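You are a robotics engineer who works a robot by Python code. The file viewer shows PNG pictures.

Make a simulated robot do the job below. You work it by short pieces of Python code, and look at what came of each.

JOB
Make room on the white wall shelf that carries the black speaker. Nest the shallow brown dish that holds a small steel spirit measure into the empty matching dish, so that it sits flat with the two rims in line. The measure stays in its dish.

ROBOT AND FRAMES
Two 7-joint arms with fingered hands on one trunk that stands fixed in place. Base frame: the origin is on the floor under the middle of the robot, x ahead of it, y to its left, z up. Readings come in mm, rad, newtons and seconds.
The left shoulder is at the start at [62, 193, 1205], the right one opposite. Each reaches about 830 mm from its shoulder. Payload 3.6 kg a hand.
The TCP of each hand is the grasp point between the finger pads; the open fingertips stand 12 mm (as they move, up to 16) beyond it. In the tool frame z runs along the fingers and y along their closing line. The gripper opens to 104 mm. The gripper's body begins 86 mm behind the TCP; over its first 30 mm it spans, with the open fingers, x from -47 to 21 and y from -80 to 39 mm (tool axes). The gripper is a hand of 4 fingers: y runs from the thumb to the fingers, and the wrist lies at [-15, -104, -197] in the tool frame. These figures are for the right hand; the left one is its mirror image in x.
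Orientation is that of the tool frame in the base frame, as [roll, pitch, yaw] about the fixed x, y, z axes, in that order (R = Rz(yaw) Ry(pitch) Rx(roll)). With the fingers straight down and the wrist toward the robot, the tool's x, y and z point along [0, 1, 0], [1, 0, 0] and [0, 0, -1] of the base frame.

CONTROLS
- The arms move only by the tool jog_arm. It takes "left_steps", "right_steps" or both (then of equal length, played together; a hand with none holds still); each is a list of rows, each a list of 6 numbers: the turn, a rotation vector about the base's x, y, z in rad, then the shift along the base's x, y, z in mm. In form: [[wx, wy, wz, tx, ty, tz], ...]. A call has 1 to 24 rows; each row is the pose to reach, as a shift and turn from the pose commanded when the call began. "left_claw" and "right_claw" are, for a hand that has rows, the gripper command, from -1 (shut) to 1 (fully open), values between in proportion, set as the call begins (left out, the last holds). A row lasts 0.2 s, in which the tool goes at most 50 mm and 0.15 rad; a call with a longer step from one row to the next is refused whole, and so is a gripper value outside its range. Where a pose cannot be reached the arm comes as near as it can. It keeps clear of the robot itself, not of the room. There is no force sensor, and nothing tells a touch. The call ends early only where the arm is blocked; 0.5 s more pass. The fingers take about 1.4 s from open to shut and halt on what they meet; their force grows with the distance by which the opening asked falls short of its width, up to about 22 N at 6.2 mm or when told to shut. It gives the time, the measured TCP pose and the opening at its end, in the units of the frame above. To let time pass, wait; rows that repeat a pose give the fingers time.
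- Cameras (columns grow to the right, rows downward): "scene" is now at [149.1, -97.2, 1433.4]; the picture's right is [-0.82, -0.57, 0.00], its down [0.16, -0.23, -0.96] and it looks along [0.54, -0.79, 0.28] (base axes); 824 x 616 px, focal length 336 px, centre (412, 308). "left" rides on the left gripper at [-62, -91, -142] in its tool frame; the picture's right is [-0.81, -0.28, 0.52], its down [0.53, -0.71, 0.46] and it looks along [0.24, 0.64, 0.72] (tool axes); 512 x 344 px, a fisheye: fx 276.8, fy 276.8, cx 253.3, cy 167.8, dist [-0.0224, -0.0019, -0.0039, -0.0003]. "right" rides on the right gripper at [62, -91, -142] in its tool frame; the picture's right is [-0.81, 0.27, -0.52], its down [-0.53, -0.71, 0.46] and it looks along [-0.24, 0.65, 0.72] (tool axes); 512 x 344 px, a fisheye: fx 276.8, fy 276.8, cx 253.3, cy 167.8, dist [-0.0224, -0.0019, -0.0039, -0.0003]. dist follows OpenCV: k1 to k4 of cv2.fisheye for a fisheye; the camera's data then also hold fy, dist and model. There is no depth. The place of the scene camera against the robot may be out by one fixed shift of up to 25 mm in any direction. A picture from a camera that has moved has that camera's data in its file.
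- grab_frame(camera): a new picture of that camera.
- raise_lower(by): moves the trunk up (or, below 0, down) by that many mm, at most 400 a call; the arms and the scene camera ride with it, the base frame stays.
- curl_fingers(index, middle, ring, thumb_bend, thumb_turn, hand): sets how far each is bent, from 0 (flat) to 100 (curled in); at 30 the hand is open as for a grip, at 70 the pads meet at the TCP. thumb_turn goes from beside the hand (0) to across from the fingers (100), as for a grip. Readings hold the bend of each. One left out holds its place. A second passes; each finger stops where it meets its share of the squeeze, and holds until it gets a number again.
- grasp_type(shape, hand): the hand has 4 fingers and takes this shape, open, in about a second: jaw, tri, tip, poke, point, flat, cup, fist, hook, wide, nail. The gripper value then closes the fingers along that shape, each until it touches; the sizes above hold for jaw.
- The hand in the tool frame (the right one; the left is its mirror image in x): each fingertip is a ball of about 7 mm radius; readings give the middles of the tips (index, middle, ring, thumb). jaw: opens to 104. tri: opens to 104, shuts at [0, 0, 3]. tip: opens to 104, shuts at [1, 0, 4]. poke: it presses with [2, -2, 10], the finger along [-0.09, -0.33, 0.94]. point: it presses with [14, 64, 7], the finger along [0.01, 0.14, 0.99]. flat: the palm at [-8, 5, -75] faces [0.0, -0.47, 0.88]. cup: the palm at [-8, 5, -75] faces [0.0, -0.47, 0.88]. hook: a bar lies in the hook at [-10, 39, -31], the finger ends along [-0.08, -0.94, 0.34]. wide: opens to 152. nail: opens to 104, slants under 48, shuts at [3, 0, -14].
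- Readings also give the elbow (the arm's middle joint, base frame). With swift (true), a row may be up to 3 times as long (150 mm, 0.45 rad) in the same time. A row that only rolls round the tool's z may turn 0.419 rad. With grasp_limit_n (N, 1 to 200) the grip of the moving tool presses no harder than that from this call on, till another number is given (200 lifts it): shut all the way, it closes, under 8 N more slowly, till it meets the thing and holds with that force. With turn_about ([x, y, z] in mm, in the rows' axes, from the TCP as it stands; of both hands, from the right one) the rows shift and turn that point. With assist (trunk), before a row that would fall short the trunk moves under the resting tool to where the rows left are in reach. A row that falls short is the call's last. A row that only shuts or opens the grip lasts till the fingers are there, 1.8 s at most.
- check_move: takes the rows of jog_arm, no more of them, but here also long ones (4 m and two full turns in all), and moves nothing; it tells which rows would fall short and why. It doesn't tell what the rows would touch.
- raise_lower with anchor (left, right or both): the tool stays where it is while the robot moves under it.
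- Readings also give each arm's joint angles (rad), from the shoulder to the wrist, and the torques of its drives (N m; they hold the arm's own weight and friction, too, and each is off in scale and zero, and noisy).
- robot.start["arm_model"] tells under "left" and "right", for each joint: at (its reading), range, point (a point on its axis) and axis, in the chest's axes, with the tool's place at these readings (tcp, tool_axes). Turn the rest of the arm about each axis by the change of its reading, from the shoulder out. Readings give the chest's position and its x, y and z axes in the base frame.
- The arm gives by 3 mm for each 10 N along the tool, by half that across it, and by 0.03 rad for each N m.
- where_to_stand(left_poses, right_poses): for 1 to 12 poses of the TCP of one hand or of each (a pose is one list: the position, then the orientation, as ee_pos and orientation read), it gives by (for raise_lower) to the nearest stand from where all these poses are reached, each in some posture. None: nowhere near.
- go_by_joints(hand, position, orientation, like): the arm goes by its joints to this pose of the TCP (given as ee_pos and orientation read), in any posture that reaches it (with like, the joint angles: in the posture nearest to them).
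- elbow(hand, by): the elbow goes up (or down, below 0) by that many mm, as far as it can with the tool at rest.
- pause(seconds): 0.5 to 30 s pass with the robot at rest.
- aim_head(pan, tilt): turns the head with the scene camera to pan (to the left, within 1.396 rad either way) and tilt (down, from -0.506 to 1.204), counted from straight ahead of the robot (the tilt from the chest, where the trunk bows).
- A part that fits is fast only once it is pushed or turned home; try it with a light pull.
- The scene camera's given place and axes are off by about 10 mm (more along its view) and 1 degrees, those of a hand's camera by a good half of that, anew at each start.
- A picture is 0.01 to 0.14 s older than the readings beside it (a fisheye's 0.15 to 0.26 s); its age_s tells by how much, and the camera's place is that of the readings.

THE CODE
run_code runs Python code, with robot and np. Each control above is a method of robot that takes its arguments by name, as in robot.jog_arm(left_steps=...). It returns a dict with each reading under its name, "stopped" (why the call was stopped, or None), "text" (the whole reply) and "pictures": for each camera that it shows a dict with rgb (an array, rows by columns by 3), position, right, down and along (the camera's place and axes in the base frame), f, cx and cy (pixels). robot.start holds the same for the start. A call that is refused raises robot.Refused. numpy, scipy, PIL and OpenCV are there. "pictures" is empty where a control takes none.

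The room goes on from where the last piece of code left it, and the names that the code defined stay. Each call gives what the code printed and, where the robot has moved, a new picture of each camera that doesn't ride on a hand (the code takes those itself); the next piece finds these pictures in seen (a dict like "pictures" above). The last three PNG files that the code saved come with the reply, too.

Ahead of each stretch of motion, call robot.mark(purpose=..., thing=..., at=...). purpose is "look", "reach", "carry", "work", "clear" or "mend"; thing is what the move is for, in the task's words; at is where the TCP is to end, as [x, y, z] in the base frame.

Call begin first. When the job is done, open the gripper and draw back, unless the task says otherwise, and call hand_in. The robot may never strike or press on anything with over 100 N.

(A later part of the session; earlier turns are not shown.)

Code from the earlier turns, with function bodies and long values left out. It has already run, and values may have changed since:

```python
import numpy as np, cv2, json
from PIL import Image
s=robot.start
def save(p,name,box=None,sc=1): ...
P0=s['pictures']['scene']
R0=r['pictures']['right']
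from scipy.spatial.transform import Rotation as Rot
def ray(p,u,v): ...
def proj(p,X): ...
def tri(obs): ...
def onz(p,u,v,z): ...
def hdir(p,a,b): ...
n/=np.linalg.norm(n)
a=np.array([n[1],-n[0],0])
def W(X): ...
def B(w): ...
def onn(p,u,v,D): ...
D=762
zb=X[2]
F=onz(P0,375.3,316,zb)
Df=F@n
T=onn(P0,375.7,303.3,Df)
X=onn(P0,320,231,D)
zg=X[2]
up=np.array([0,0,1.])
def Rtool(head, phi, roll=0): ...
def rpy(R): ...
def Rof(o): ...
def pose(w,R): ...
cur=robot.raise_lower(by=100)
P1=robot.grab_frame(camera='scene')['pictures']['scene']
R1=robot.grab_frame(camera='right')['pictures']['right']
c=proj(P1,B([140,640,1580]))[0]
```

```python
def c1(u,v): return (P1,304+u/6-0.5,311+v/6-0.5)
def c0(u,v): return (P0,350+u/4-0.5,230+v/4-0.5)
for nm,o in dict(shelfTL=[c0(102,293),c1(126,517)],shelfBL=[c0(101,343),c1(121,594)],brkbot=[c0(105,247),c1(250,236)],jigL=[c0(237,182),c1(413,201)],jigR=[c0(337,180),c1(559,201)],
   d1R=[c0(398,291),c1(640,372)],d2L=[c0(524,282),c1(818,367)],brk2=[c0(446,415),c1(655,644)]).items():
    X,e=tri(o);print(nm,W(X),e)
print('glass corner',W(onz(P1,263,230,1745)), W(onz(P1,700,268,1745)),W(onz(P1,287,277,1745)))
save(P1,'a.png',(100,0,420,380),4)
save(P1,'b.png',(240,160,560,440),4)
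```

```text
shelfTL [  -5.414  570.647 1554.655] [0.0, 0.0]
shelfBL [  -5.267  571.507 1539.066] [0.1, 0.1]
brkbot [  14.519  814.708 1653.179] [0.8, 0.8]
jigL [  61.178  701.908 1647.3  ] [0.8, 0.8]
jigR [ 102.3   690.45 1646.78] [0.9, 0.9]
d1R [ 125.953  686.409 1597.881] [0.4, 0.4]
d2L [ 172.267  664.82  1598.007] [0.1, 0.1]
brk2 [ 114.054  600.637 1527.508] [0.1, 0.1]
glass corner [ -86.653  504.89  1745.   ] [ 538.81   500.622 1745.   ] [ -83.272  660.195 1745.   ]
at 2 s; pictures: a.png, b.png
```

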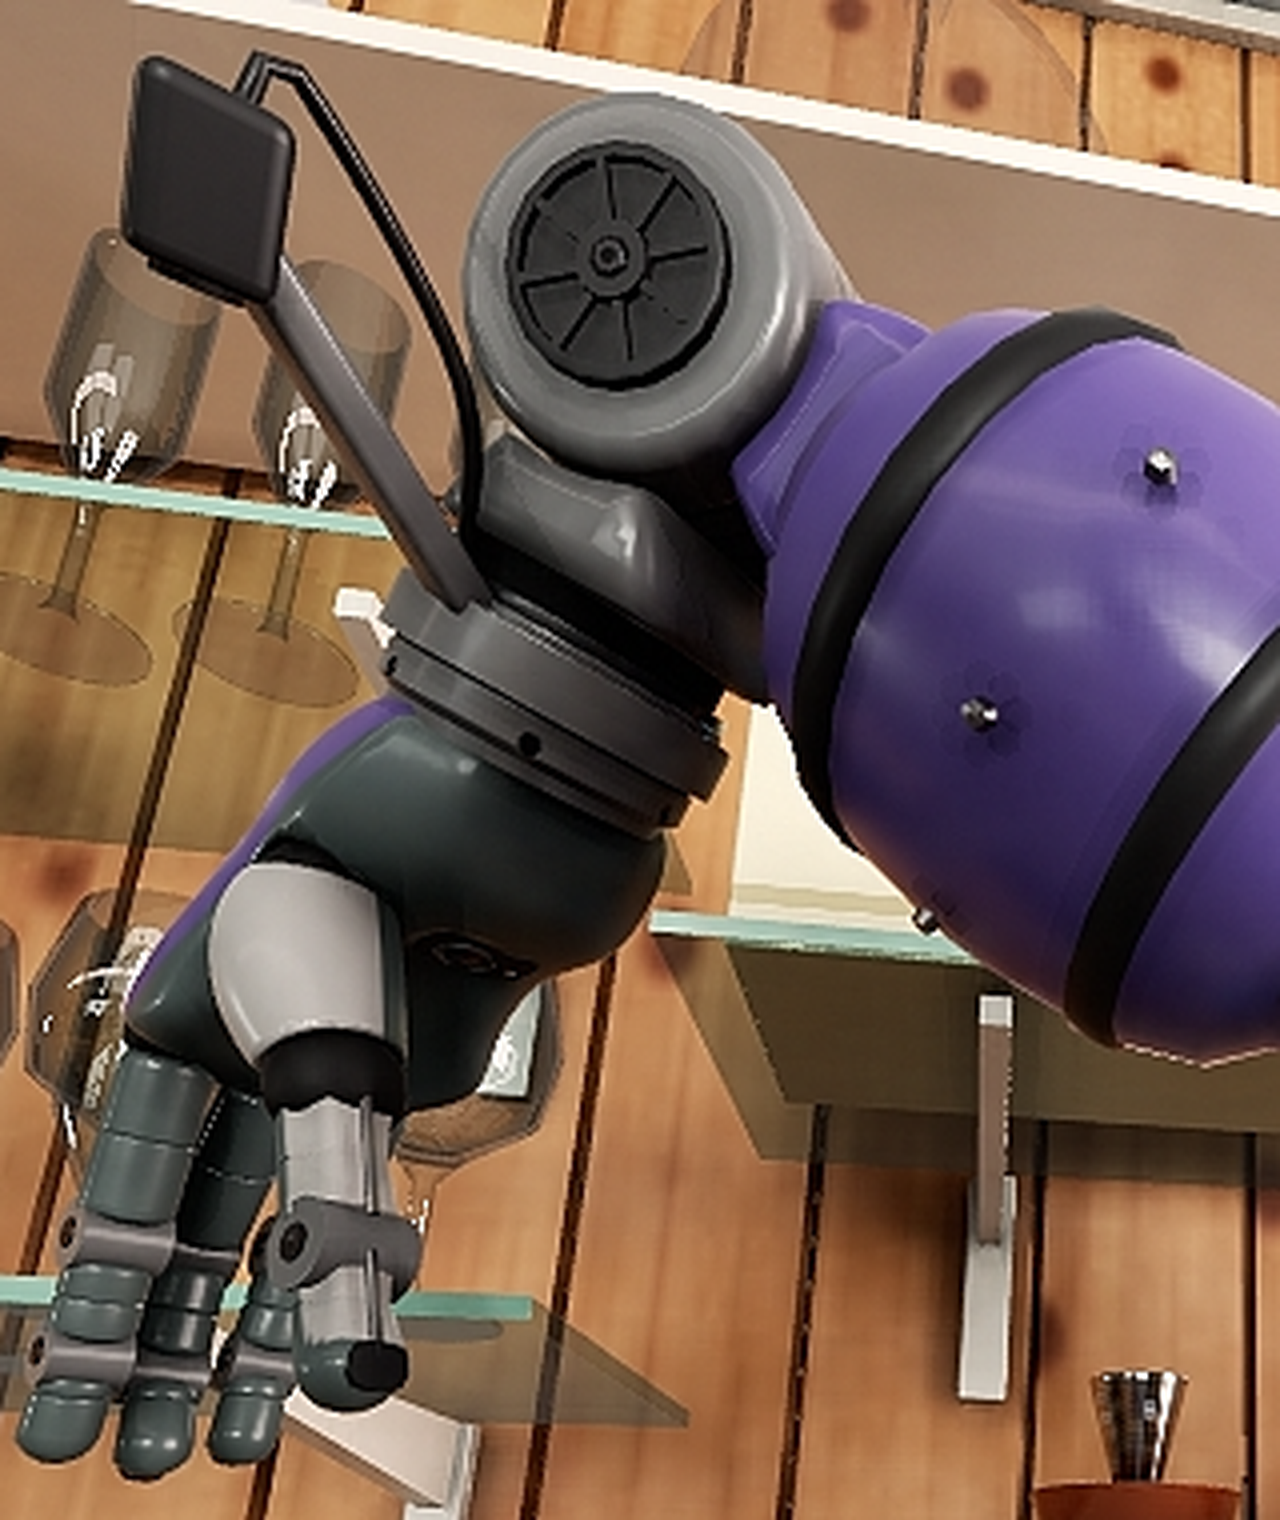

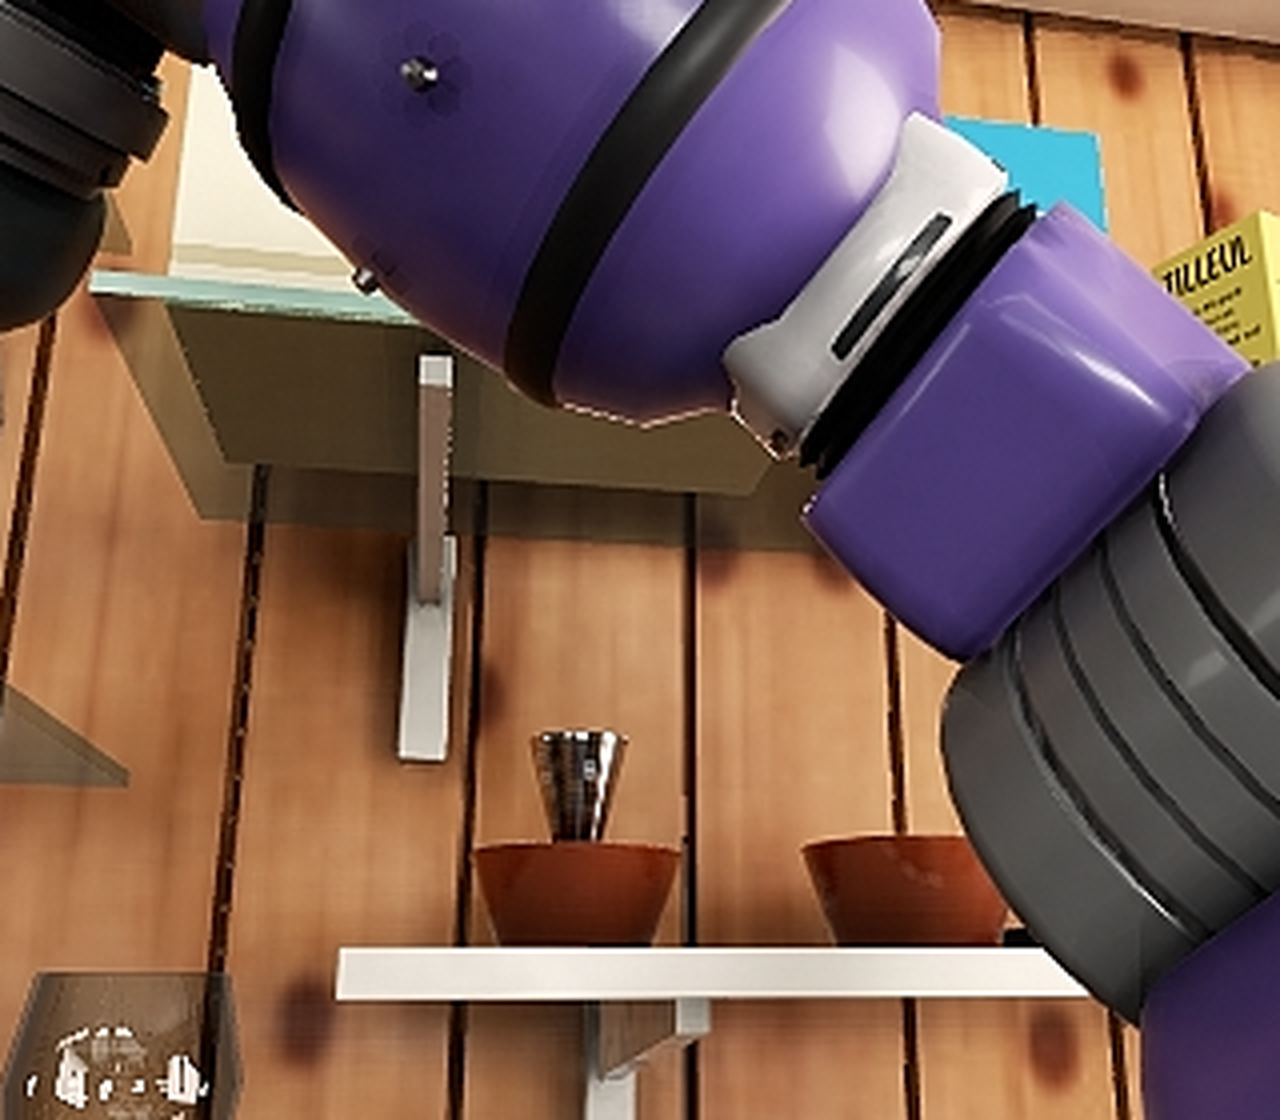

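```python
from scipy.optimize import least_squares
def tips(r): 
    R=Rof(r['right_orientation']);return np.array(r['right_ee_pos'])+np.array(r['right_fingertips'])@R.T
t0=tips(s);t1=tips(cur)
o0=np.array([[320,653],[370,663],[416,660],[520,601]])/2-0.5
o1=np.array([[62,1422],[155,1438],[245,1425],[340,1370]])/4+[100,0]-0.5
print(proj(P0,t0),o0,proj(P1,t1),o1,sep='\n')
def adj(p,x):
    q=dict(p);Rm=Rot.from_rotvec(x[3:6]).as_matrix();Cm=np.stack([p['right'],p['down'],p['along']],1)@Rm
    q['position']=p['position']+x[:3];q['right'],q['down'],q['along']=Cm.T;return q
def f(x): return np.r_[(proj(adj(P0,x),t0)-o0).ravel()/1.5,(proj(adj(P1,x),t1)-o1).ravel()/1.5,x[:3]/15,x[3:]/0.012]
sol=least_squares(f,np.zeros(6));print(sol.x,W(sol.x[:3]),f(sol.x))
CAMP=np.array([62,-91,-142.]);CAMR=np.array([[-0.81,0.27,-0.52],[-0.53,-0.71,0.46],[-0.24,0.65,0.72]]).T
Rr=Rof(cur['right_orientation']);CAMP=Rr.T@(R1['position']-cur['right_ee_pos']);CAMR=Rr.T@np.stack([R1['right'],R1['down'],R1['along']],1);print(CAMP,CAMR)
def vcam(p,R):
    q=dict(R1);q['position']=p+R@CAMP;q['right'],q['down'],q['along']=(R@CAMR).T;return q
def circ(c,r,k=40): return np.array([B([c[0]+r*np.cos(t),c[1]+r*np.sin(t),c[2]]) for t in np.linspace(0,2*np.pi,k)])
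ims=[]
for w,h,ph in [([90,540,1640],15,35),([90,540,1620],0,35),([100,540,1640],30,35),([100,550,1630],15,45),([100,550,1630],30,50),([60,550,1630],15,25)]:
    R=Rtool(h,ph);q=vcam(B(w),R);im=R1['rgb'].copy()
    for c,r in [([81,695,1598],45),([215,650,1598],45),([81,695,1647],20),([81,695,1555],30),([215,650,1555],30)]:
        cv2.polylines(im,[proj(q,circ(c,r)).astype(np.int32)],True,(0,255,0),1)
    cv2.putText(im,str((w,h,ph)),(5,20),0,0.6,(255,255,0),2);ims.append(im)
    print(w,h,ph,'cam',W(q['position']),'wrist',W(B(w)+R@[-15,-104,-197]))
save(np.vstack([np.hstack(ims[:3]),np.hstack(ims[3:])]),'a.png')
```

```text
[[158.094 348.31 ]
 [184.217 351.309]
 [208.852 350.772]
 [265.621 324.083]]
[[159.5 326. ]
 [184.5 331. ]
 [207.5 329.5]
 [259.5 300. ]]
[[113.124 373.628]
 [137.521 375.085]
 [160.948 373.568]
 [187.733 361.03 ]]
[[115.   355.  ]
 [138.25 359.  ]
 [160.75 355.75]
 [184.5  342.  ]]
[ -7.111  -1.576 -11.94   -0.009  -0.005  -0.004] [  6.115  -3.957 -11.94 ] [-1.114  1.308 -0.806  0.569 -0.08   1.849  0.267 -0.273 -0.114 -0.145  0.208 -1.352  0.436  0.331  1.125 -1.963 -0.474 -0.105 -0.796 -0.722 -0.457
 -0.333]
[  63.869  -90.772 -142.02 ] [[-0.81  -0.533 -0.244]
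 [ 0.275 -0.713  0.644]
 [-0.518  0.454  0.725]]
[90, 540, 1640] 15 35 cam [  22.95   439.52  1773.778] wrist [  33.537  348.898 1740.707]
[90, 540, 1620] 0 35 cam [  -0.772  460.297 1753.778] wrist [ -14.     370.023 1720.707]
[100, 540, 1640] 30 35 cam [  61.241  425.59  1773.778] wrist [  94.922  340.796 1740.707]
[100, 550, 1630] 15 45 cam [  26.624  473.128 1775.586] wrist [  38.342  378.284 1758.693]
[100, 550, 1630] 30 50 cam [  42.571  467.927 1779.848] wrist [  78.993  378.385 1771.269]
[60, 550, 1630] 15 25 cam [  -1.351  428.251 1747.905] wrist [   7.395  344.501 1699.661]
at 2 s; pictures: a.png
```

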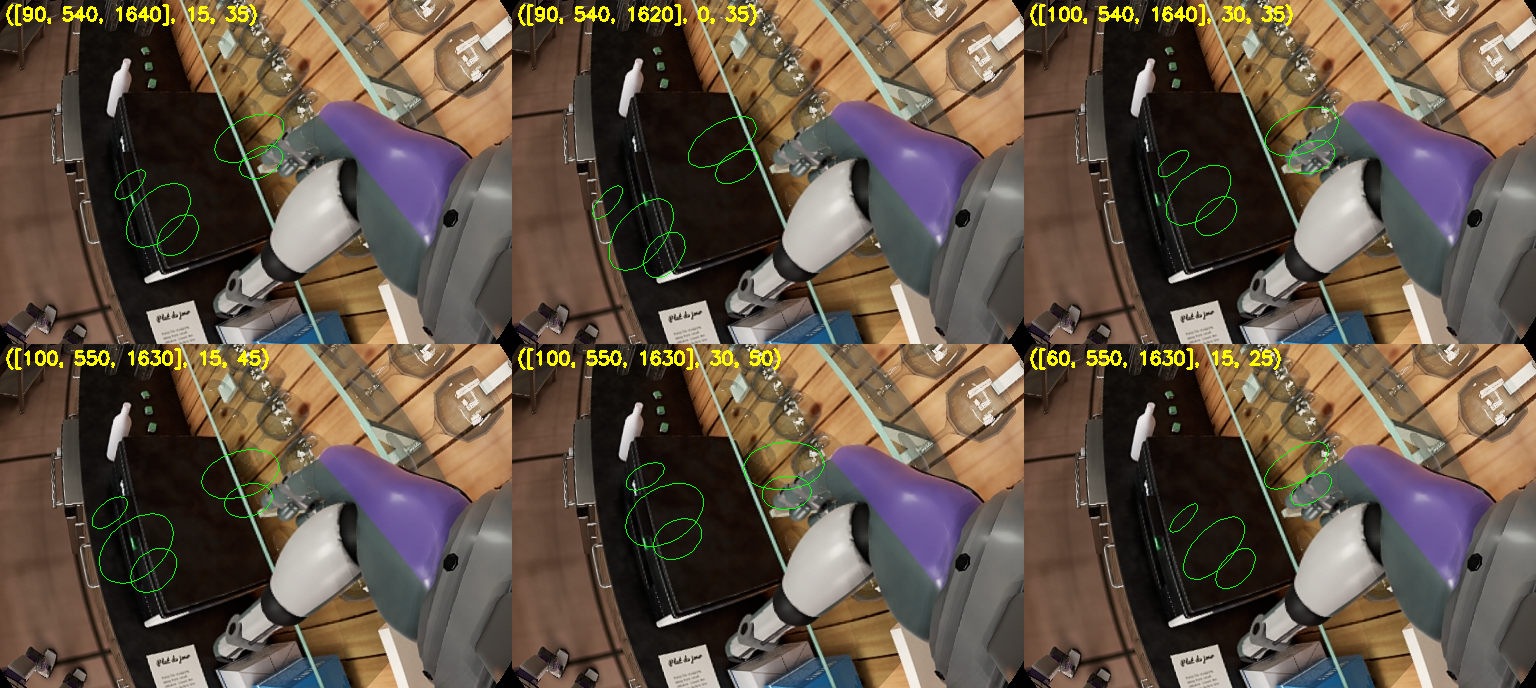

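```python
from scipy.spatial.transform import Slerp
am=s['arm_model']['right']
def fk(q,r):
    T=np.eye(4);pts=[]
    for i in range(7):
        p=np.array(am['point'][i]);ax=np.array(am['axis'][i]);ax=ax/np.linalg.norm(ax)
        pts.append((T@np.r_[p,1])[:3])
        Rm=Rot.from_rotvec(ax*(q[i]-am['at'][i])).as_matrix();M=np.eye(4);M[:3,:3]=Rm;M[:3,3]=p-Rm@p;T=T@M
    C=np.array(r['chest axes']).T;c=np.array(r['chest position'])
    tcp=C@(T@np.r_[am['tcp'],1])[:3]+c;Rt=C@T[:3,:3]@np.array(am['tool_axes']).T
    return tcp,Rt,np.array(pts)@C.T+c
print(fk(cur['right_joint angles'],cur)[0],cur['right_ee_pos'])
cmd_p=np.array(cur['right_ee_pos']);cmd_R=Rof(cur['right_orientation'])
def rows_of(poses,p0=None,R0_=None):
    p0=cmd_p if p0 is None else p0;R0_=cmd_R if R0_ is None else R0_
    return [[float(v) for v in np.r_[Rot.from_matrix(R@R0_.T).as_rotvec(),p-p0]] for p,R in poses]
def ease(N,k=0.2):
    t=(np.arange(N)+0.5)/N;v=np.minimum(1,np.minimum(t,1-t)/k+0.15);return np.cumsum(v)/v.sum()
WR=np.array([-15,-104,-197.])
Rt=Rtool(12,35);pt=B([85,540,1615])
sl=Slerp([0,1],Rot.from_matrix([cmd_R,Rt]))
w0=cmd_p+cmd_R@WR;w1=pt+Rt@WR
poses=[]
for t in ease(22,0.15):
    R=sl(t).as_matrix();w=w0+(w1-w0)*t-n*25*np.sin(np.pi*t);poses.append((w-R@WR,R))
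HP=np.array([[6,66,10],[-28,67,8],[0,-67,10],[62,-91,-142]])
for p,R in poses[::2]+poses[-1:]: print(W(p),W(p+HP@R.T).round().tolist())
rows=rows_of(poses)
print(np.abs(np.diff(np.array([[0]*6]+rows),axis=0)).max(0))
r=robot.check_move(right_steps=rows);print(r['text'])
```

```text
[ 365.323 -193.704 1574.249] [366.0, -193.1, 1572.1]
[-120.032  398.812 1573.034] [[-170.0, 443.0, 1564.0], [-145.0, 467.0, 1565.0], [-75.0, 350.0, 1562.0], [-101.0, 290.0, 1715.0]]
[-120.81   412.397 1578.289] [[-164.0, 464.0, 1574.0], [-136.0, 484.0, 1574.0], [-84.0, 358.0, 1563.0], [-107.0, 297.0, 1716.0]]
[-116.333  431.314 1586.324] [[-148.0, 490.0, 1588.0], [-118.0, 504.0, 1586.0], [-93.0, 371.0, 1565.0], [-111.0, 310.0, 1719.0]]
[-105.554  450.795 1594.932] [[-125.0, 515.0, 1602.0], [-92.0, 523.0, 1596.0], [-97.0, 388.0, 1570.0], [-110.0, 325.0, 1723.0]]
[ -88.75   470.186 1603.369] [[-94.0, 536.0, 1614.0], [-61.0, 538.0, 1605.0], [-96.0, 408.0, 1576.0], [-104.0, 342.0, 1728.0]]
[ -66.52   488.735 1610.896] [[-57.0, 554.0, 1624.0], [-26.0, 550.0, 1611.0], [-89.0, 431.0, 1584.0], [-94.0, 360.0, 1734.0]]
[ -39.749  505.621 1616.825] [[-17.0, 567.0, 1630.0], [12.0, 558.0, 1613.0], [-76.0, 454.0, 1591.0], [-78.0, 380.0, 1739.0]]
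[  -9.563  519.984 1620.552] [[27.0, 575.0, 1632.0], [50.0, 561.0, 1612.0], [-58.0, 478.0, 1598.0], [-59.0, 399.0, 1743.0]]
[  22.731  530.982 1621.589] [[70.0, 577.0, 1630.0], [88.0, 560.0, 1607.0], [-35.0, 500.0, 1603.0], [-37.0, 416.0, 1747.0]]
[  55.714  537.855 1619.592] [[112.0, 574.0, 1624.0], [124.0, 554.0, 1599.0], [-8.0, 520.0, 1608.0], [-11.0, 431.0, 1748.0]]
[  80.22   539.929 1615.949] [[142.0, 567.0, 1616.0], [148.0, 546.0, 1590.0], [13.0, 532.0, 1609.0], [9.0, 441.0, 1747.0]]
[  85.  540. 1615.] [[147.0, 565.0, 1614.0], [153.0, 545.0, 1587.0], [18.0, 534.0, 1609.0], [13.0, 442.0, 1747.0]]
[ 0.028  0.051  0.099  9.526 15.8    4.33 ]
every row is in reach
right fingertips at the last pose, as now bent (base frame): [[294.0, -491.0, 1621.0], [286.0, -487.0, 1607.0], [275.0, -480.0, 1595.0], [354.0, -391.0, 1617.0]]
at 2 s; pictures: scene
```

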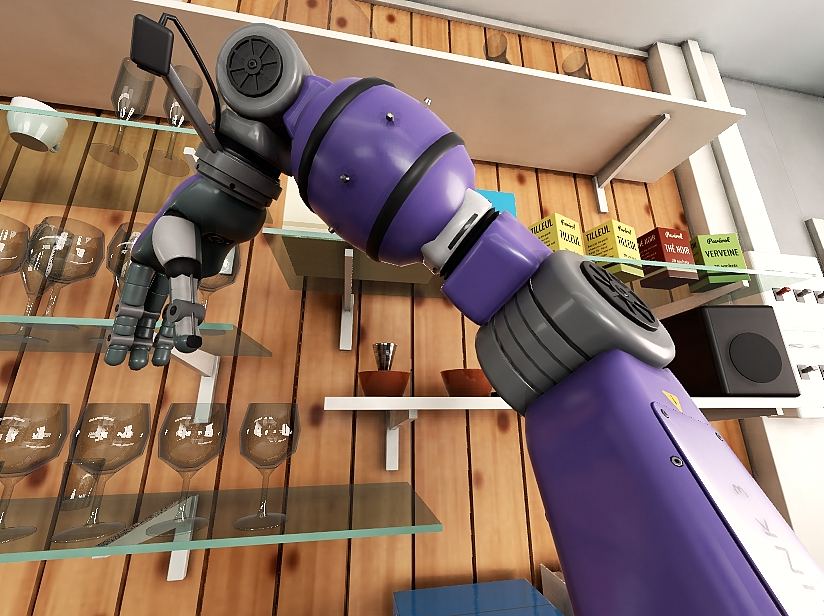

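```python
poses=[]
for t in ease(22,0.15):
    R=sl(t).as_matrix();w=w0+(w1-w0)*t-n*70*np.sin(np.pi*t)+a*20*np.sin(np.pi*t);poses.append((w-R@WR,R))
for p,R in poses[::3]+poses[-1:]: print(W(p),W(p+HP@R.T).round().tolist())
rows=rows_of(poses)
r=robot.check_move(right_steps=rows);print(r['text'])
log=[]
def go(poses,**kw):
    global cur,cmd_p,cmd_R
    cur=robot.jog_arm(right_steps=rows_of(poses),**kw)
    if cur['stopped']: print('STOPPED',cur['text'])
    cmd_p,cmd_R=poses[-1][0].copy(),poses[-1][1].copy()
    Rm=Rof(cur['right_orientation'])
    print('t',cur['t'],'tcp',W(cur['right_ee_pos']),'err',W(np.array(cur['right_ee_pos'])-cmd_p),Rot.from_matrix(Rm@cmd_R.T).as_rotvec(),'w',cur['right_gripper_width'],'bend',cur['right_bend'],'elbow',W(cur['right_elbow']),'q',cur['right_joint angles'],'chest',cur['chest position'])
    return cur
def snap(cam='right'):
    r=robot.grab_frame(camera=cam);return r['pictures'][cam]
if 'every row is in reach' in r['text']:
    robot.mark(purpose='reach',thing='brown dish with the spirit measure',at=[float(v) for v in pt])
    go(poses);print(cur['text'])
    robot.pause(seconds=0.5) if False else None
    R2=snap();P2=snap('scene');c2=cur;save(R2,'a.png',sc=3)
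```

```text
[-119.067  396.641 1573.034] [[-169.0, 441.0, 1564.0], [-144.0, 465.0, 1565.0], [-74.0, 348.0, 1562.0], [-100.0, 288.0, 1715.0]]
[-110.658  402.16  1582.189] [[-148.0, 458.0, 1581.0], [-119.0, 475.0, 1580.0], [-81.0, 344.0, 1564.0], [-100.0, 284.0, 1717.0]]
[ -89.515  414.708 1594.932] [[-109.0, 478.0, 1602.0], [-76.0, 487.0, 1596.0], [-81.0, 352.0, 1570.0], [-94.0, 289.0, 1723.0]]
[ -58.52   435.191 1607.29 ] [[-57.0, 501.0, 1619.0], [-25.0, 500.0, 1608.0], [-73.0, 375.0, 1580.0], [-80.0, 306.0, 1731.0]]
[ -20.765  462.907 1616.825] [[2.0, 524.0, 1630.0], [31.0, 515.0, 1613.0], [-57.0, 412.0, 1591.0], [-59.0, 337.0, 1739.0]]
[  20.337  494.612 1621.432] [[62.0, 546.0, 1632.0], [83.0, 530.0, 1610.0], [-33.0, 458.0, 1601.0], [-34.0, 376.0, 1745.0]]
[  61.439  524.974 1619.592] [[118.0, 561.0, 1624.0], [130.0, 541.0, 1599.0], [-3.0, 507.0, 1608.0], [-6.0, 418.0, 1748.0]]
[  85.  540. 1615.] [[147.0, 565.0, 1614.0], [153.0, 545.0, 1587.0], [18.0, 534.0, 1609.0], [13.0, 442.0, 1747.0]]
[  85.  540. 1615.] [[147.0, 565.0, 1614.0], [153.0, 545.0, 1587.0], [18.0, 534.0, 1609.0], [13.0, 442.0, 1747.0]]
every row is in reach
right fingertips at the last pose, as now bent (base frame): [[294.0, -491.0, 1621.0], [286.0, -487.0, 1607.0], [275.0, -480.0, 1595.0], [354.0, -391.0, 1617.0]]
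t 6.7 tcp [  87.591  536.866 1619.2  ] err [ 2.591 -3.134  4.2  ] [ 0.001  0.004 -0.009] w 103.8 bend [30.0, 30.0, 30.0, 30.0, 97.0] elbow [ 252.44   269.538 1570.5  ] q [0.157, 2.478, 0.653, 1.527, 1.375, -2.007, 2.429] chest [-17.9, -0.5, 1315.4]
t: 6.7
left_ee_pos: [447.8, 193.8, 1575.9]
left_orientation: [-3.141, 0.003, 1.574]
left_gripper_width: 103.6
left_shape: jaw
left_bend: [30.0, 30.0, 30.0, 30.0, 97.0]
left_fingertips: [[-6.0, 58.7, 3.1], [10.9, 58.7, 3.8], [28.7, 59.2, 0.4], [0.3, -58.3, 2.5]]
left_joint angles: [2.449, 0.394, -1.126, 0.84, 1.312, -2.004, 0.415]
left_joint torques: [14.43, -4.7, 2.71, -0.67, -0.26, 0.61, -0.09]
left_elbow: [208.5, 288.6, 1527.7]
right_ee_pos: [320.8, -439.3, 1619.2]
right_orientation: [3.14, -0.956, -0.577]
right_gripper_width: 103.8
right_shape: jaw
right_bend: [30.0, 30.0, 30.0, 30.0, 97.0]
right_fingertips: [[5.6, 58.0, 3.4], [-10.8, 58.6, 3.3], [-27.6, 59.0, 0.7], [0.7, -59.1, 1.4]]
right_joint angles: [0.157, 2.478, 0.653, 1.527, 1.375, -2.007, 2.429]
right_joint torques: [4.76, 7.44, 3.46, -2.96, -0.81, 0.14, 0.02]
right_elbow: [14.7, -369.0, 1570.5]
right joints allow a turn about the tool's z of: [0.175, -4.189]
trunk travel left (down, up): [-536.0, 0.0]
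chest position: [-17.9, -0.5, 1315.4]
chest axes: [[0.9933, 0.0, -0.1154], [0.0, 1.0, 0.0], [0.1154, 0.0, 0.9933]]
head pan, tilt: [-0.969, -0.283]
at 7 s; pictures: scene, a.png
```

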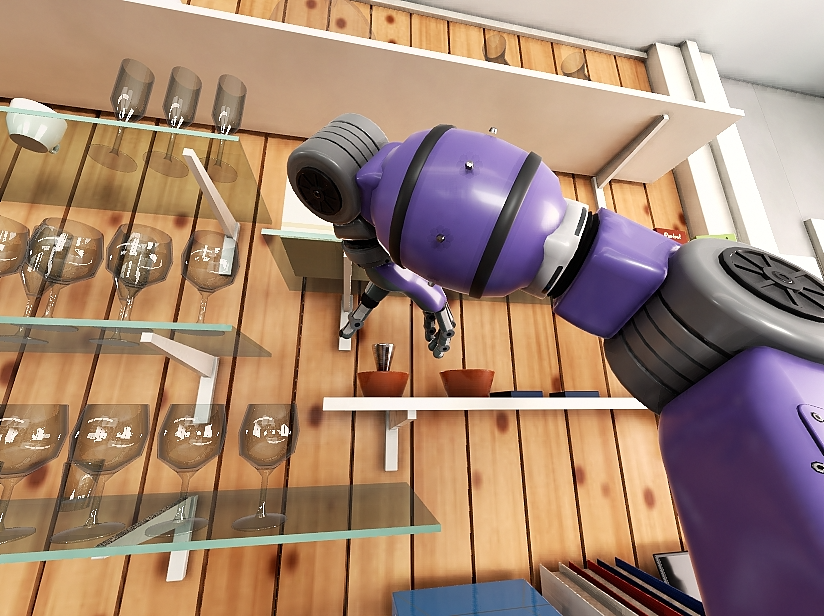

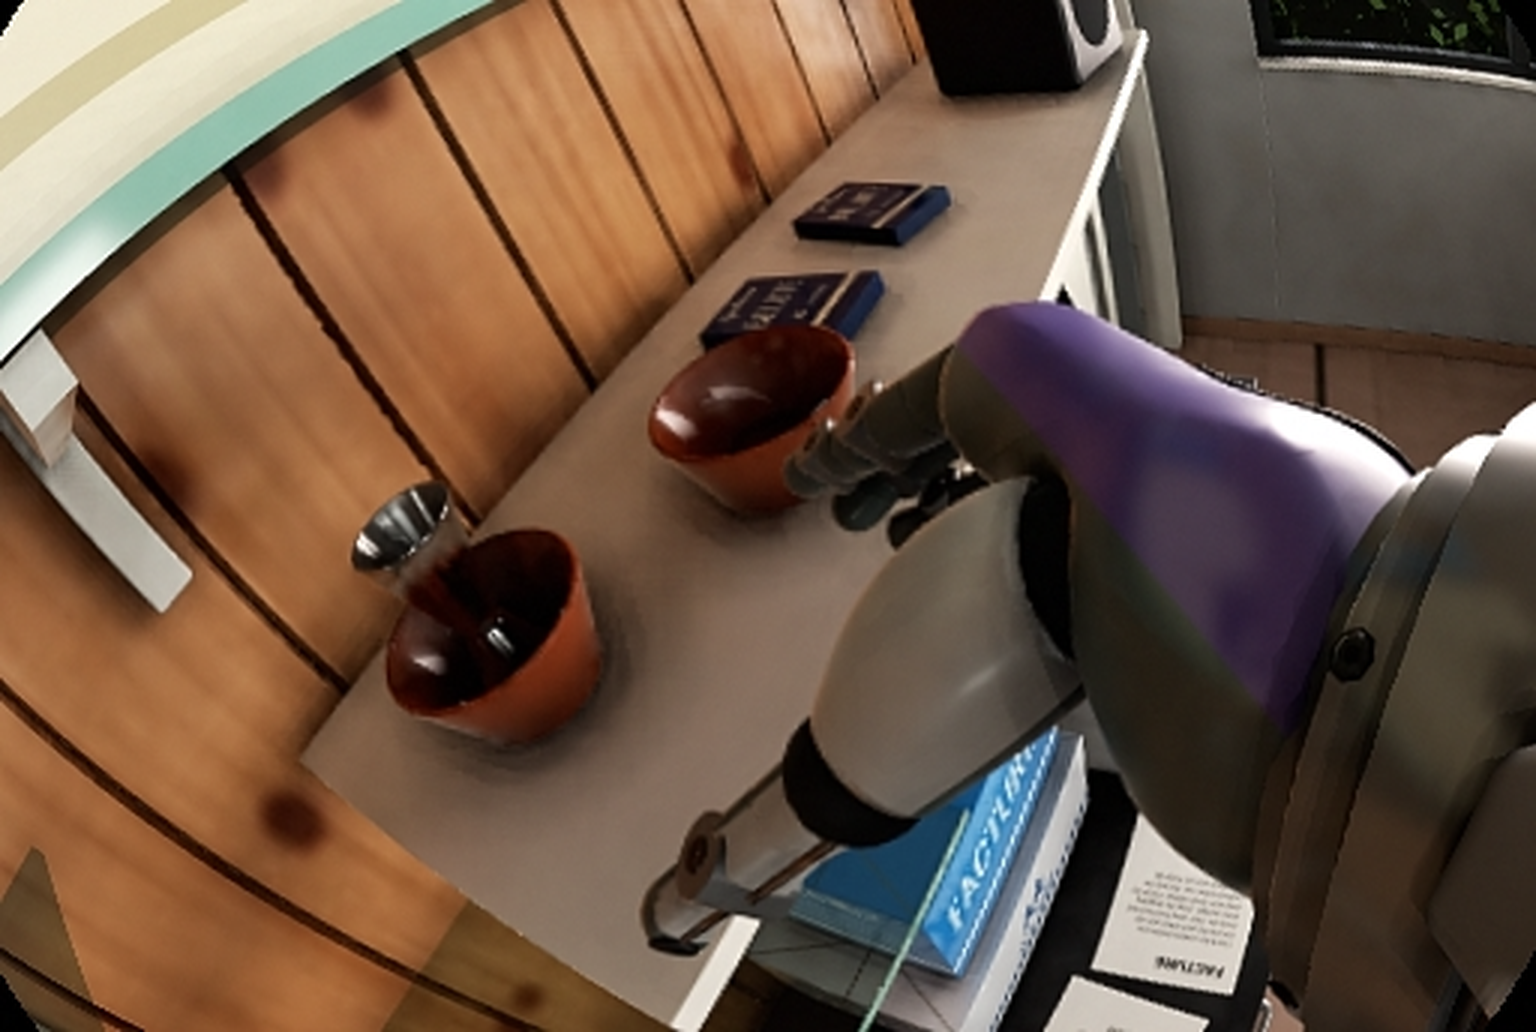

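```python
def stack(cam,k=6):
    ps=[snap(cam) for _ in range(k)];q=dict(ps[-1]);q['rgb']=np.mean([p['rgb'].astype(float) for p in ps],0).round().astype(np.uint8);return q
R2=stack('right');P2=stack('scene',4)
def zoom(p,box,sc,g=0.6,lines=(),pts=(),name=None):
    im=(255*(p['rgb']/255.)**g).astype(np.uint8)[box[1]:box[3],box[0]:box[2]]
    im=cv2.resize(im,None,fx=sc,fy=sc,interpolation=cv2.INTER_CUBIC).copy()
    T=lambda uv:((np.array(uv)-box[:2]+0.5)*sc-0.5)
    for L in lines:
        col=(0,255,0)
        if isinstance(L,tuple): L,col=L
        cv2.polylines(im,[(T(proj(p,L))*16).astype(np.int32)],False,col,1,cv2.LINE_AA,4)
    for uv in pts: cv2.circle(im,tuple(T(uv).round().astype(int).tolist()),2,(0,255,255),-1)
    if name: Image.fromarray(im).save(name)
    return im
zoom(R2,(105,150,215,260),10,name='a.png');zoom(R2,(200,90,310,185),10,name='b.png');zoom(P2,(315,310,515,420),8,0.8,name='c.png')
print({k:v for k,v in R2.items() if k!='rgb'},{k:v for k,v in P2.items() if k!='rgb'})
```

```text
{'position': array([ 302.8, -319.7, 1752.1]), 'right': array([-0.896,  0.254, -0.364]), 'down': array([ 0.444,  0.561, -0.699]), 'along': array([ 0.027, -0.788, -0.615]), 'f': 276.8, 'cx': 253.3, 'cy': 167.8, 'fy': 276.8, 'dist': array([-0.022, -0.002, -0.004, -0.   ]), 'model': 'fisheye', 'age_s': 0.168} {'position': array([  67.1,  -97.2, 1544.9]), 'right': array([-0.824, -0.567,  0.   ]), 'down': array([ 0.158, -0.23 , -0.96 ]), 'along': array([ 0.544, -0.791,  0.279]), 'f': 336.4, 'cx': 412.0, 'cy': 308.0, 'age_s': 0.031}
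at 7 s; pictures: a.png, b.png, c.png
```

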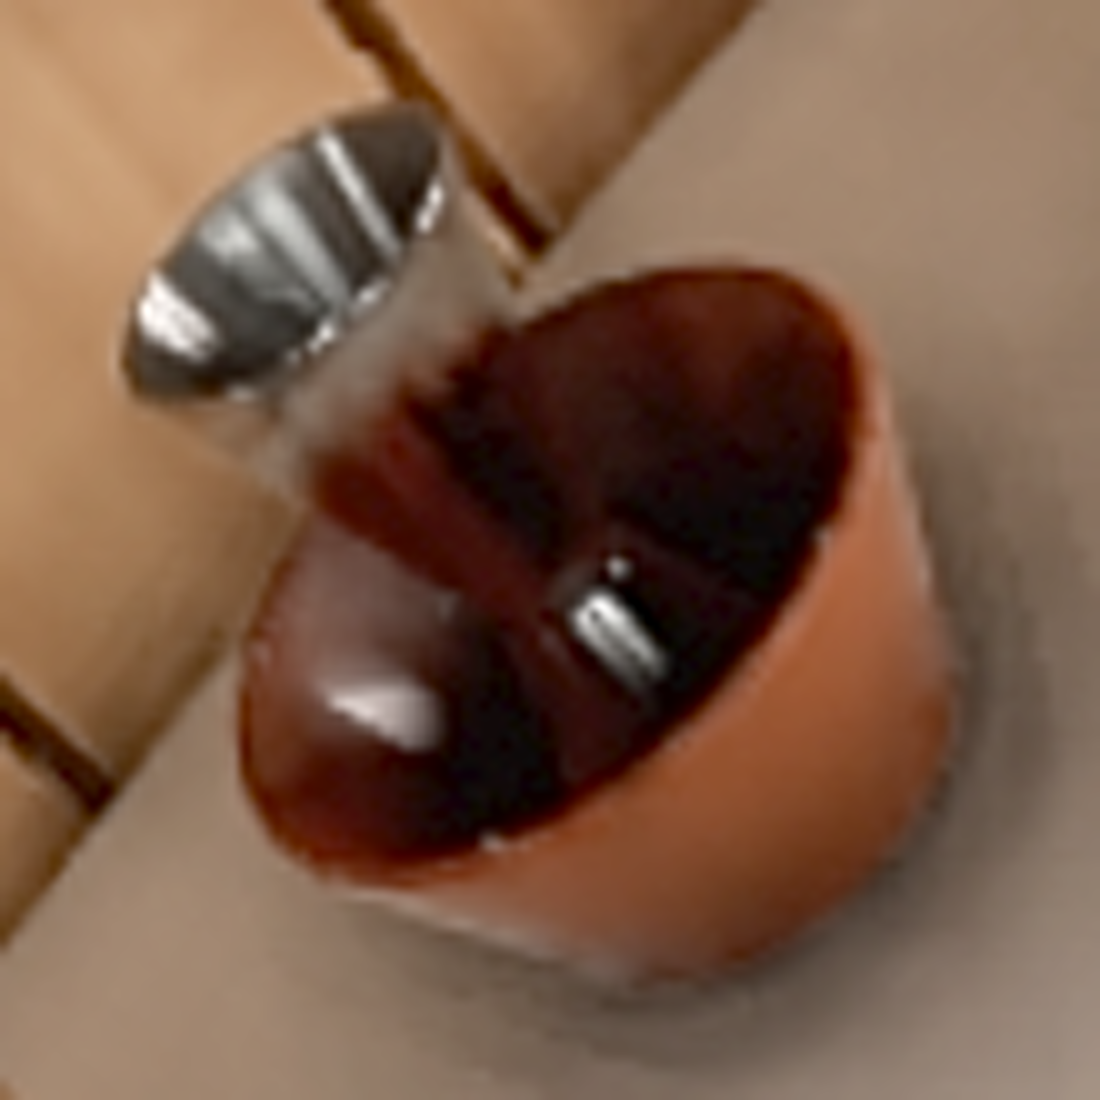

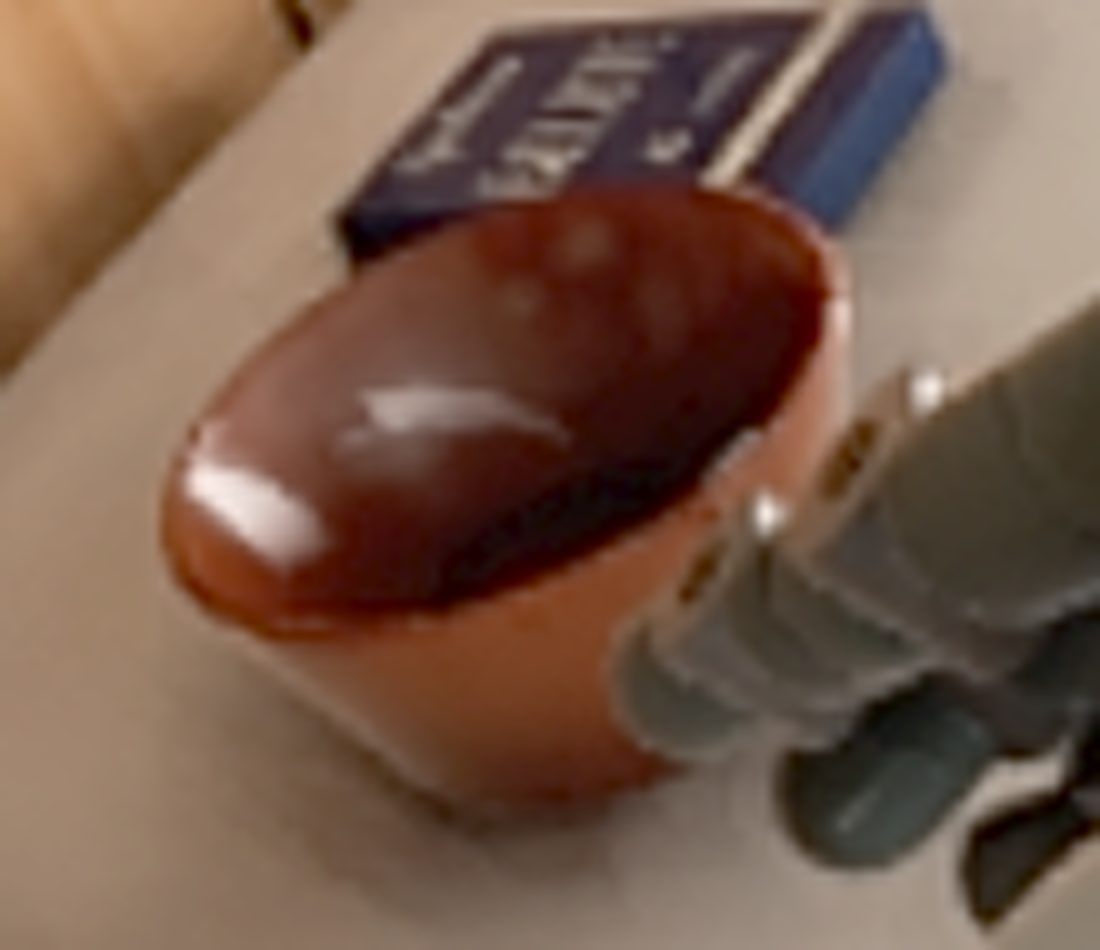

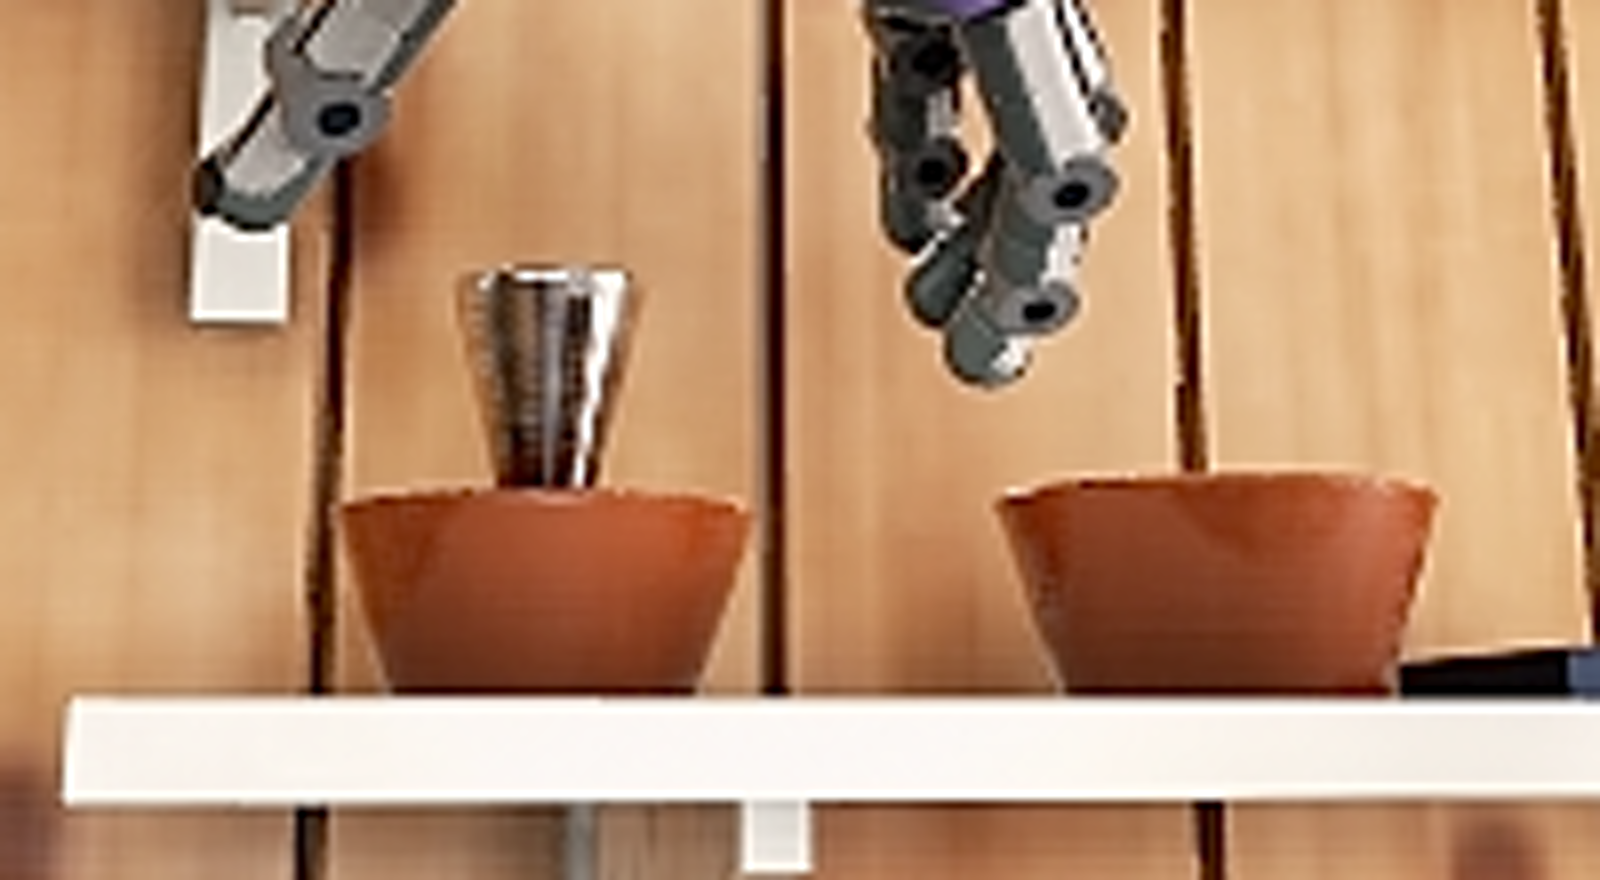

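```python
def px(box,sc,pts): return (np.array(pts,float)+0.5)/sc-0.5+np.array(box[:2])
bA=(105,150);bB=(200,90);bC=(315,310)
rim1_R2=px(bA,10,[(520,315),(600,280),(700,262),(780,268),(840,310),(868,380),(858,470),(826,560),(770,645),(690,735),(600,800),(500,852),(400,882),(320,876),(265,830),(238,750),(242,660),(272,570)])
rim2_R2=px(bB,10,[(160,520),(178,455),(230,375),(310,305),(400,250),(500,205),(600,183),(700,182),(780,202),(830,255),(834,320),(795,405),(735,475),(650,530),(550,578),(450,618),(350,638),(270,638),(195,595)])
jig_R2=px(bA,10,[(120,365),(140,290),(200,205),(280,140),(360,106),(415,102),(446,140),(438,215),(385,298),(320,355),(240,398),(160,402)])
base1_R2=px(bA,10,[(955,720),(925,800),(860,880),(780,945),(700,980)])
base2_R2=px(bB,10,[(480,812),(560,806),(640,785)])
rim1_P2=px(bC,8,[(345,506),(400,495),(480,489),(620,491),(700,499),(750,511)]);ends1_P2=px(bC,8,[(337,510),(756,514)])
rim2_P2=px(bC,8,[(1003,497),(1060,481),(1150,474),(1270,471),(1360,476),(1430,487)]);ends2_P2=px(bC,8,[(994,502),(1441,492)])
jig_P2=px(bC,8,[(455,280),(648,280)])
b0=(350,230)
rim1_P0=px(b0,4,[(185,290),(215,274),(260,266),(330,266),(370,272),(394,284)])
rim2_P0=px(b0,4,[(526,276),(560,256),(620,246),(680,242),(730,247),(755,258)]);ends2_P0=px(b0,4,[(523,284),(757,263)])
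jig_P0=px(b0,4,[(237,183),(338,181)])
side1_P2=px(bC,8,[(389,690),(698,690)]);side2_P2=px(bC,8,[(1060,690),(1385,690)])
t2=tips(c2);o2=np.array([px(bC,8,[(915,215)])[0],px(bC,8,[(942,290)])[0],px(bC,8,[(985,345)])[0],px(bC,8,[(252,188)])[0]])
oR=np.array([px(bB,10,[(690,685)])[0],px(bB,10,[(850,795)])[0]])
pts_obs={
 'brkL':[('R2',px((0,0),3,[(163,612)])[0]),('P2',px(bC,8,[(191,322)])[0]),('P0',px(b0,4,[(83,246)])[0])],
 'brkR':[('R2',px((0,0),3,[(192,574)])[0]),('P2',px(bC,8,[(286,322)])[0]),('P0',px(b0,4,[(126,248)])[0])],
 'shTL':[('P2',px(bC,8,[(72,698)])[0]),('P0',px(b0,4,[(102,293)])[0])],
 'shBL':[('P2',px(bC,8,[(64,803)])[0]),('P0',px(b0,4,[(101,343)])[0])],
 'knot':[('R2',px((0,0),3,[(293,817)])[0]),('P1',px((304,311),6,[(72,628)])[0])],
 'gl2':[('P0',np.array([280.5,231])-.5),('R0',np.array([487.5,110])-.5),('P1',px((100,0),4,[(531,1305)])[0])],
 'gl2b':[('P0',np.array([304,295])-.5),('R0',np.array([489.5,118])-.5),('P1',px((100,0),4,[(690,1422)])[0])],
 'brk':[('P0',np.array([233.5,357])-.5),('R0',np.array([409.5,102])-.5)],
 'upgl':[('P1',px((240,160),4,[(92,293)])[0])],
}
del pts_obs['upgl']
def adjc(p,x):
    q=dict(p);C=np.stack([p['right'],p['down'],p['along']],1);Cm=C@Rot.from_rotvec(x[3:6]).as_matrix()
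    q['position']=p['position']+C@x[:3];q['right'],q['down'],q['along']=Cm.T;return q
def ell(c,A,Bb,yaw,z,k=120,e=2):
    t=np.linspace(0,2*np.pi,k);u=A*np.sign(np.cos(t))*np.abs(np.cos(t))**(2/e);v=Bb*np.sign(np.sin(t))*np.abs(np.sin(t))**(2/e);y=np.radians(yaw)
    wa=c[0]+u*np.cos(y)-v*np.sin(y);wn=c[1]+u*np.sin(y)+v*np.cos(y)
    return wa[:,None]*a+wn[:,None]*n+z*up
def dcurve(p,X,uv):
    c=proj(p,X);A_=c[:-1];d=c[1:]-A_;out=[]
    for q in uv:
        t=np.clip(((q-A_)*d).sum(1)/((d*d).sum(1)+1e-12),0,1);e=q-(A_+t[:,None]*d);k=np.argmin((e*e).sum(1))
        out.append(np.linalg.norm(e[k])*np.sign(d[k,0]*e[k,1]-d[k,1]*e[k,0]))
    return np.array(out)
def dends(p,X,uv):
    c=proj(p,X);return np.array([c[:,0].min()-uv[0,0],c[:,0].max()-uv[1,0],c[c[:,0].argmin(),1]-uv[0,1],c[c[:,0].argmax(),1]-uv[1,1]])*[1,1,.4,.4]
raw=dict(P0=P0,P1=P1,P2=P2,R0=R0,R1=R1,R2=R2)
keys=list(pts_obs)
X0=np.array([tri([(raw[c],*uv) for c,uv in pts_obs[k]])[0] for k in keys])
names=['c1a','c1n','y1','c2a','c2n','y2','A','B','zr','zs','Ab','Bb','ja','jn','jr','jz']
g0=[85,690,0,220,640,-40,47,40,1585,1543,34,28,85,690,21,1635]
def cams(x): return {k:(adj(p,x[:6]) if k[0]=='P' else adjc(p,x[6:12])) for k,p in raw.items()}
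def res(x,verbose=False):
    C=cams(x);g=dict(zip(names,x[12:28]));X=x[28:].reshape(-1,3);r={}
    r['prior']=np.r_[x[:3]/15,x[3:6]/0.012,x[6:9]/4,x[9:12]/0.008]
    r['tips']=np.r_[(proj(C['P0'],t0)-o0).ravel()/2.5,(proj(C['P1'],t1)-o1).ravel()/2.5,(proj(C['P2'],t2)-o2).ravel()/1.5,(proj(C['R2'],t2[:2])-oR).ravel()/2]
    r['pts']=np.concatenate([(proj(C[c],X[i])[0]-uv)/(1 if c not in('R0',) else 1.5) for i,k in enumerate(keys) for c,uv in pts_obs[k]])
    E1=ell((g['c1a'],g['c1n']),g['A'],g['B'],g['y1'],g['zr']);E2=ell((g['c2a'],g['c2n']),g['A'],g['B'],g['y2'],g['zr'])
    F1=ell((g['c1a'],g['c1n']),g['Ab'],g['Bb'],g['y1'],g['zs']);F2=ell((g['c2a'],g['c2n']),g['Ab'],g['Bb'],g['y2'],g['zs'])
    J=ell((g['ja'],g['jn']),g['jr'],g['jr'],0,g['jz'])
    r['rimR']=np.r_[dcurve(C['R2'],E1,rim1_R2),dcurve(C['R2'],E2,rim2_R2),dcurve(C['R2'],J,jig_R2)]/0.7
    r['rimP']=np.r_[dcurve(C['P2'],E1,rim1_P2),dcurve(C['P2'],E2,rim2_P2),dcurve(C['P0'],E1,rim1_P0),dcurve(C['P0'],E2,rim2_P0),dends(C['P2'],E1,ends1_P2),dends(C['P2'],E2,ends2_P2),dends(C['P0'],E2,ends2_P0),dends(C['P2'],J,jig_P2),dends(C['P0'],J,jig_P0)]/0.6
    r['base']=np.r_[dcurve(C['R2'],F1,base1_R2),dcurve(C['R2'],F2,base2_R2),dends(C['P2'],F1,side1_P2)[:2],dends(C['P2'],F2,side2_P2)[:2],X[keys.index('shTL'),2]-g['zs']]/1.5
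    if verbose:
        for k,v in r.items(): print(k,np.round(v,1))
    return np.concatenate(list(r.values()))
x0=np.r_[sol.x,np.zeros(6),g0,X0.ravel()]
fit=least_squares(res,x0,x_scale='jac');res(fit.x,True)
sd=np.sqrt(np.diag(np.linalg.inv(fit.jac.T@fit.jac)))
print(fit.x[:12]);print({k:(round(v,1),round(e,1)) for k,v,e in zip(names,fit.x[12:28],sd[12:28])})
for k,X in zip(keys,fit.x[28:].reshape(-1,3)): print(k,W(X))
```

```text
prior [-0.8  0.3 -1.2  0.3  0.8  0.3 -0.  -0.8 -1.3 -1.  -0.3 -1. ]
tips [-0.5  1.1 -0.6  0.6 -0.5  1.4  0.  -0.4 -0.3  0.5 -0.3 -0.3 -0.3  0.8  0.9 -1.3  0.  -0.   0.2 -0.7 -0.4 -0.2  0.4 -1.2  0.2  0.1  0.2 -0.2]
pts [-0.4  0.3  0.3  0.1  0.4  0.  -0.2  0.1 -0.4  0.1  0.7 -0.   0.1 -0.1 -0.1 -0.   0.1  0.1 -0.1 -0.1 -0.5  0.6  0.9  0.1  0.4 -0.3 -0.7 -0.4  0.3
  0.1 -0.3  0.1  0.1  0.3  0.1 -0.2 -0.   0.   0.   0. ]
rimR [ 0.5  0.1 -0.7 -0.4 -0.3  0.  -0.2  0.3  0.1  0.3 -0.4 -0.6  0.3  0.8 -0.2 -0.7 -0.1  0.6 -0.1 -0.3  0.1  0.  -0.1  0.3 -0.  -0.4 -0.1 -0.2 -0.2
  0.   0.6 -0.4 -1.  -0.2  0.3  0.9 -0.5  0.3  0.6  1.   0.8  0.2  0.  -0.8  0.7  1.4  1.1  0.3 -1.3]
rimP [ 0.6 -0.  -0.4 -0.1  0.5  0.8  0.6 -0.4 -0.4 -0.4  0.2  0.5  0.2  0.3  0.4  0.3 -0.4 -0.5 -0.6 -0.9  0.5  0.4  0.  -0.7 -0.5  0.1 -0.1 -0.4  0.4
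 -0.7 -0.2 -0.2  0.3 -0.5  0.2  0.5 -1.   0.5 -0.3 -0.2  0.3  0.6  0.   0.1]
base [ 0.3  0.3 -0.1 -0.  -0.   0.1 -0.3 -0.3 -0.1 -0.1  0.3  0.3 -0.1]
[-12.643   4.473 -17.7     0.003   0.009   0.003  -0.134  -3.155  -5.22   -0.008  -0.002  -0.008]
{'c1a': (np.float64(95.2), np.float64(1.0)), 'c1n': (np.float64(692.7), np.float64(1.7)), 'y1': (np.float64(-2.9), np.float64(12.6)), 'c2a': (np.float64(228.4), np.float64(1.1)), 'c2n': (np.float64(641.7), np.float64(1.4)), 'y2': (np.float64(-36.1), np.float64(6.4)), 'A': (np.float64(45.4), np.float64(0.3)), 'B': (np.float64(44.5), np.float64(0.6)), 'zr': (np.float64(1582.8), np.float64(1.0)), 'zs': (np.float64(1540.4), np.float64(1.9)), 'Ab': (np.float64(32.6), np.float64(1.2)), 'Bb': (np.float64(32.0), np.float64(2.5)), 'ja': (np.float64(94.6), np.float64(1.1)), 'jn': (np.float64(689.3), np.float64(2.3)), 'jr': (np.float64(21.9), np.float64(0.3)), 'jz': (np.float64(1633.2), np.float64(1.3))}
brkL [  16.385  808.654 1640.469]
brkR [  38.936  808.841 1640.935]
shTL [   4.675  563.735 1540.23 ]
shBL [   4.632  562.881 1523.923]
knot [ -21.804  825.468 1510.648]
gl2 [-114.632  557.812 1625.555]
gl2b [-113.479  809.856 1625.507]
brk [-221.472  804.603 1502.443]
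at 7 s; pictures: none, as the robot has not moved
```

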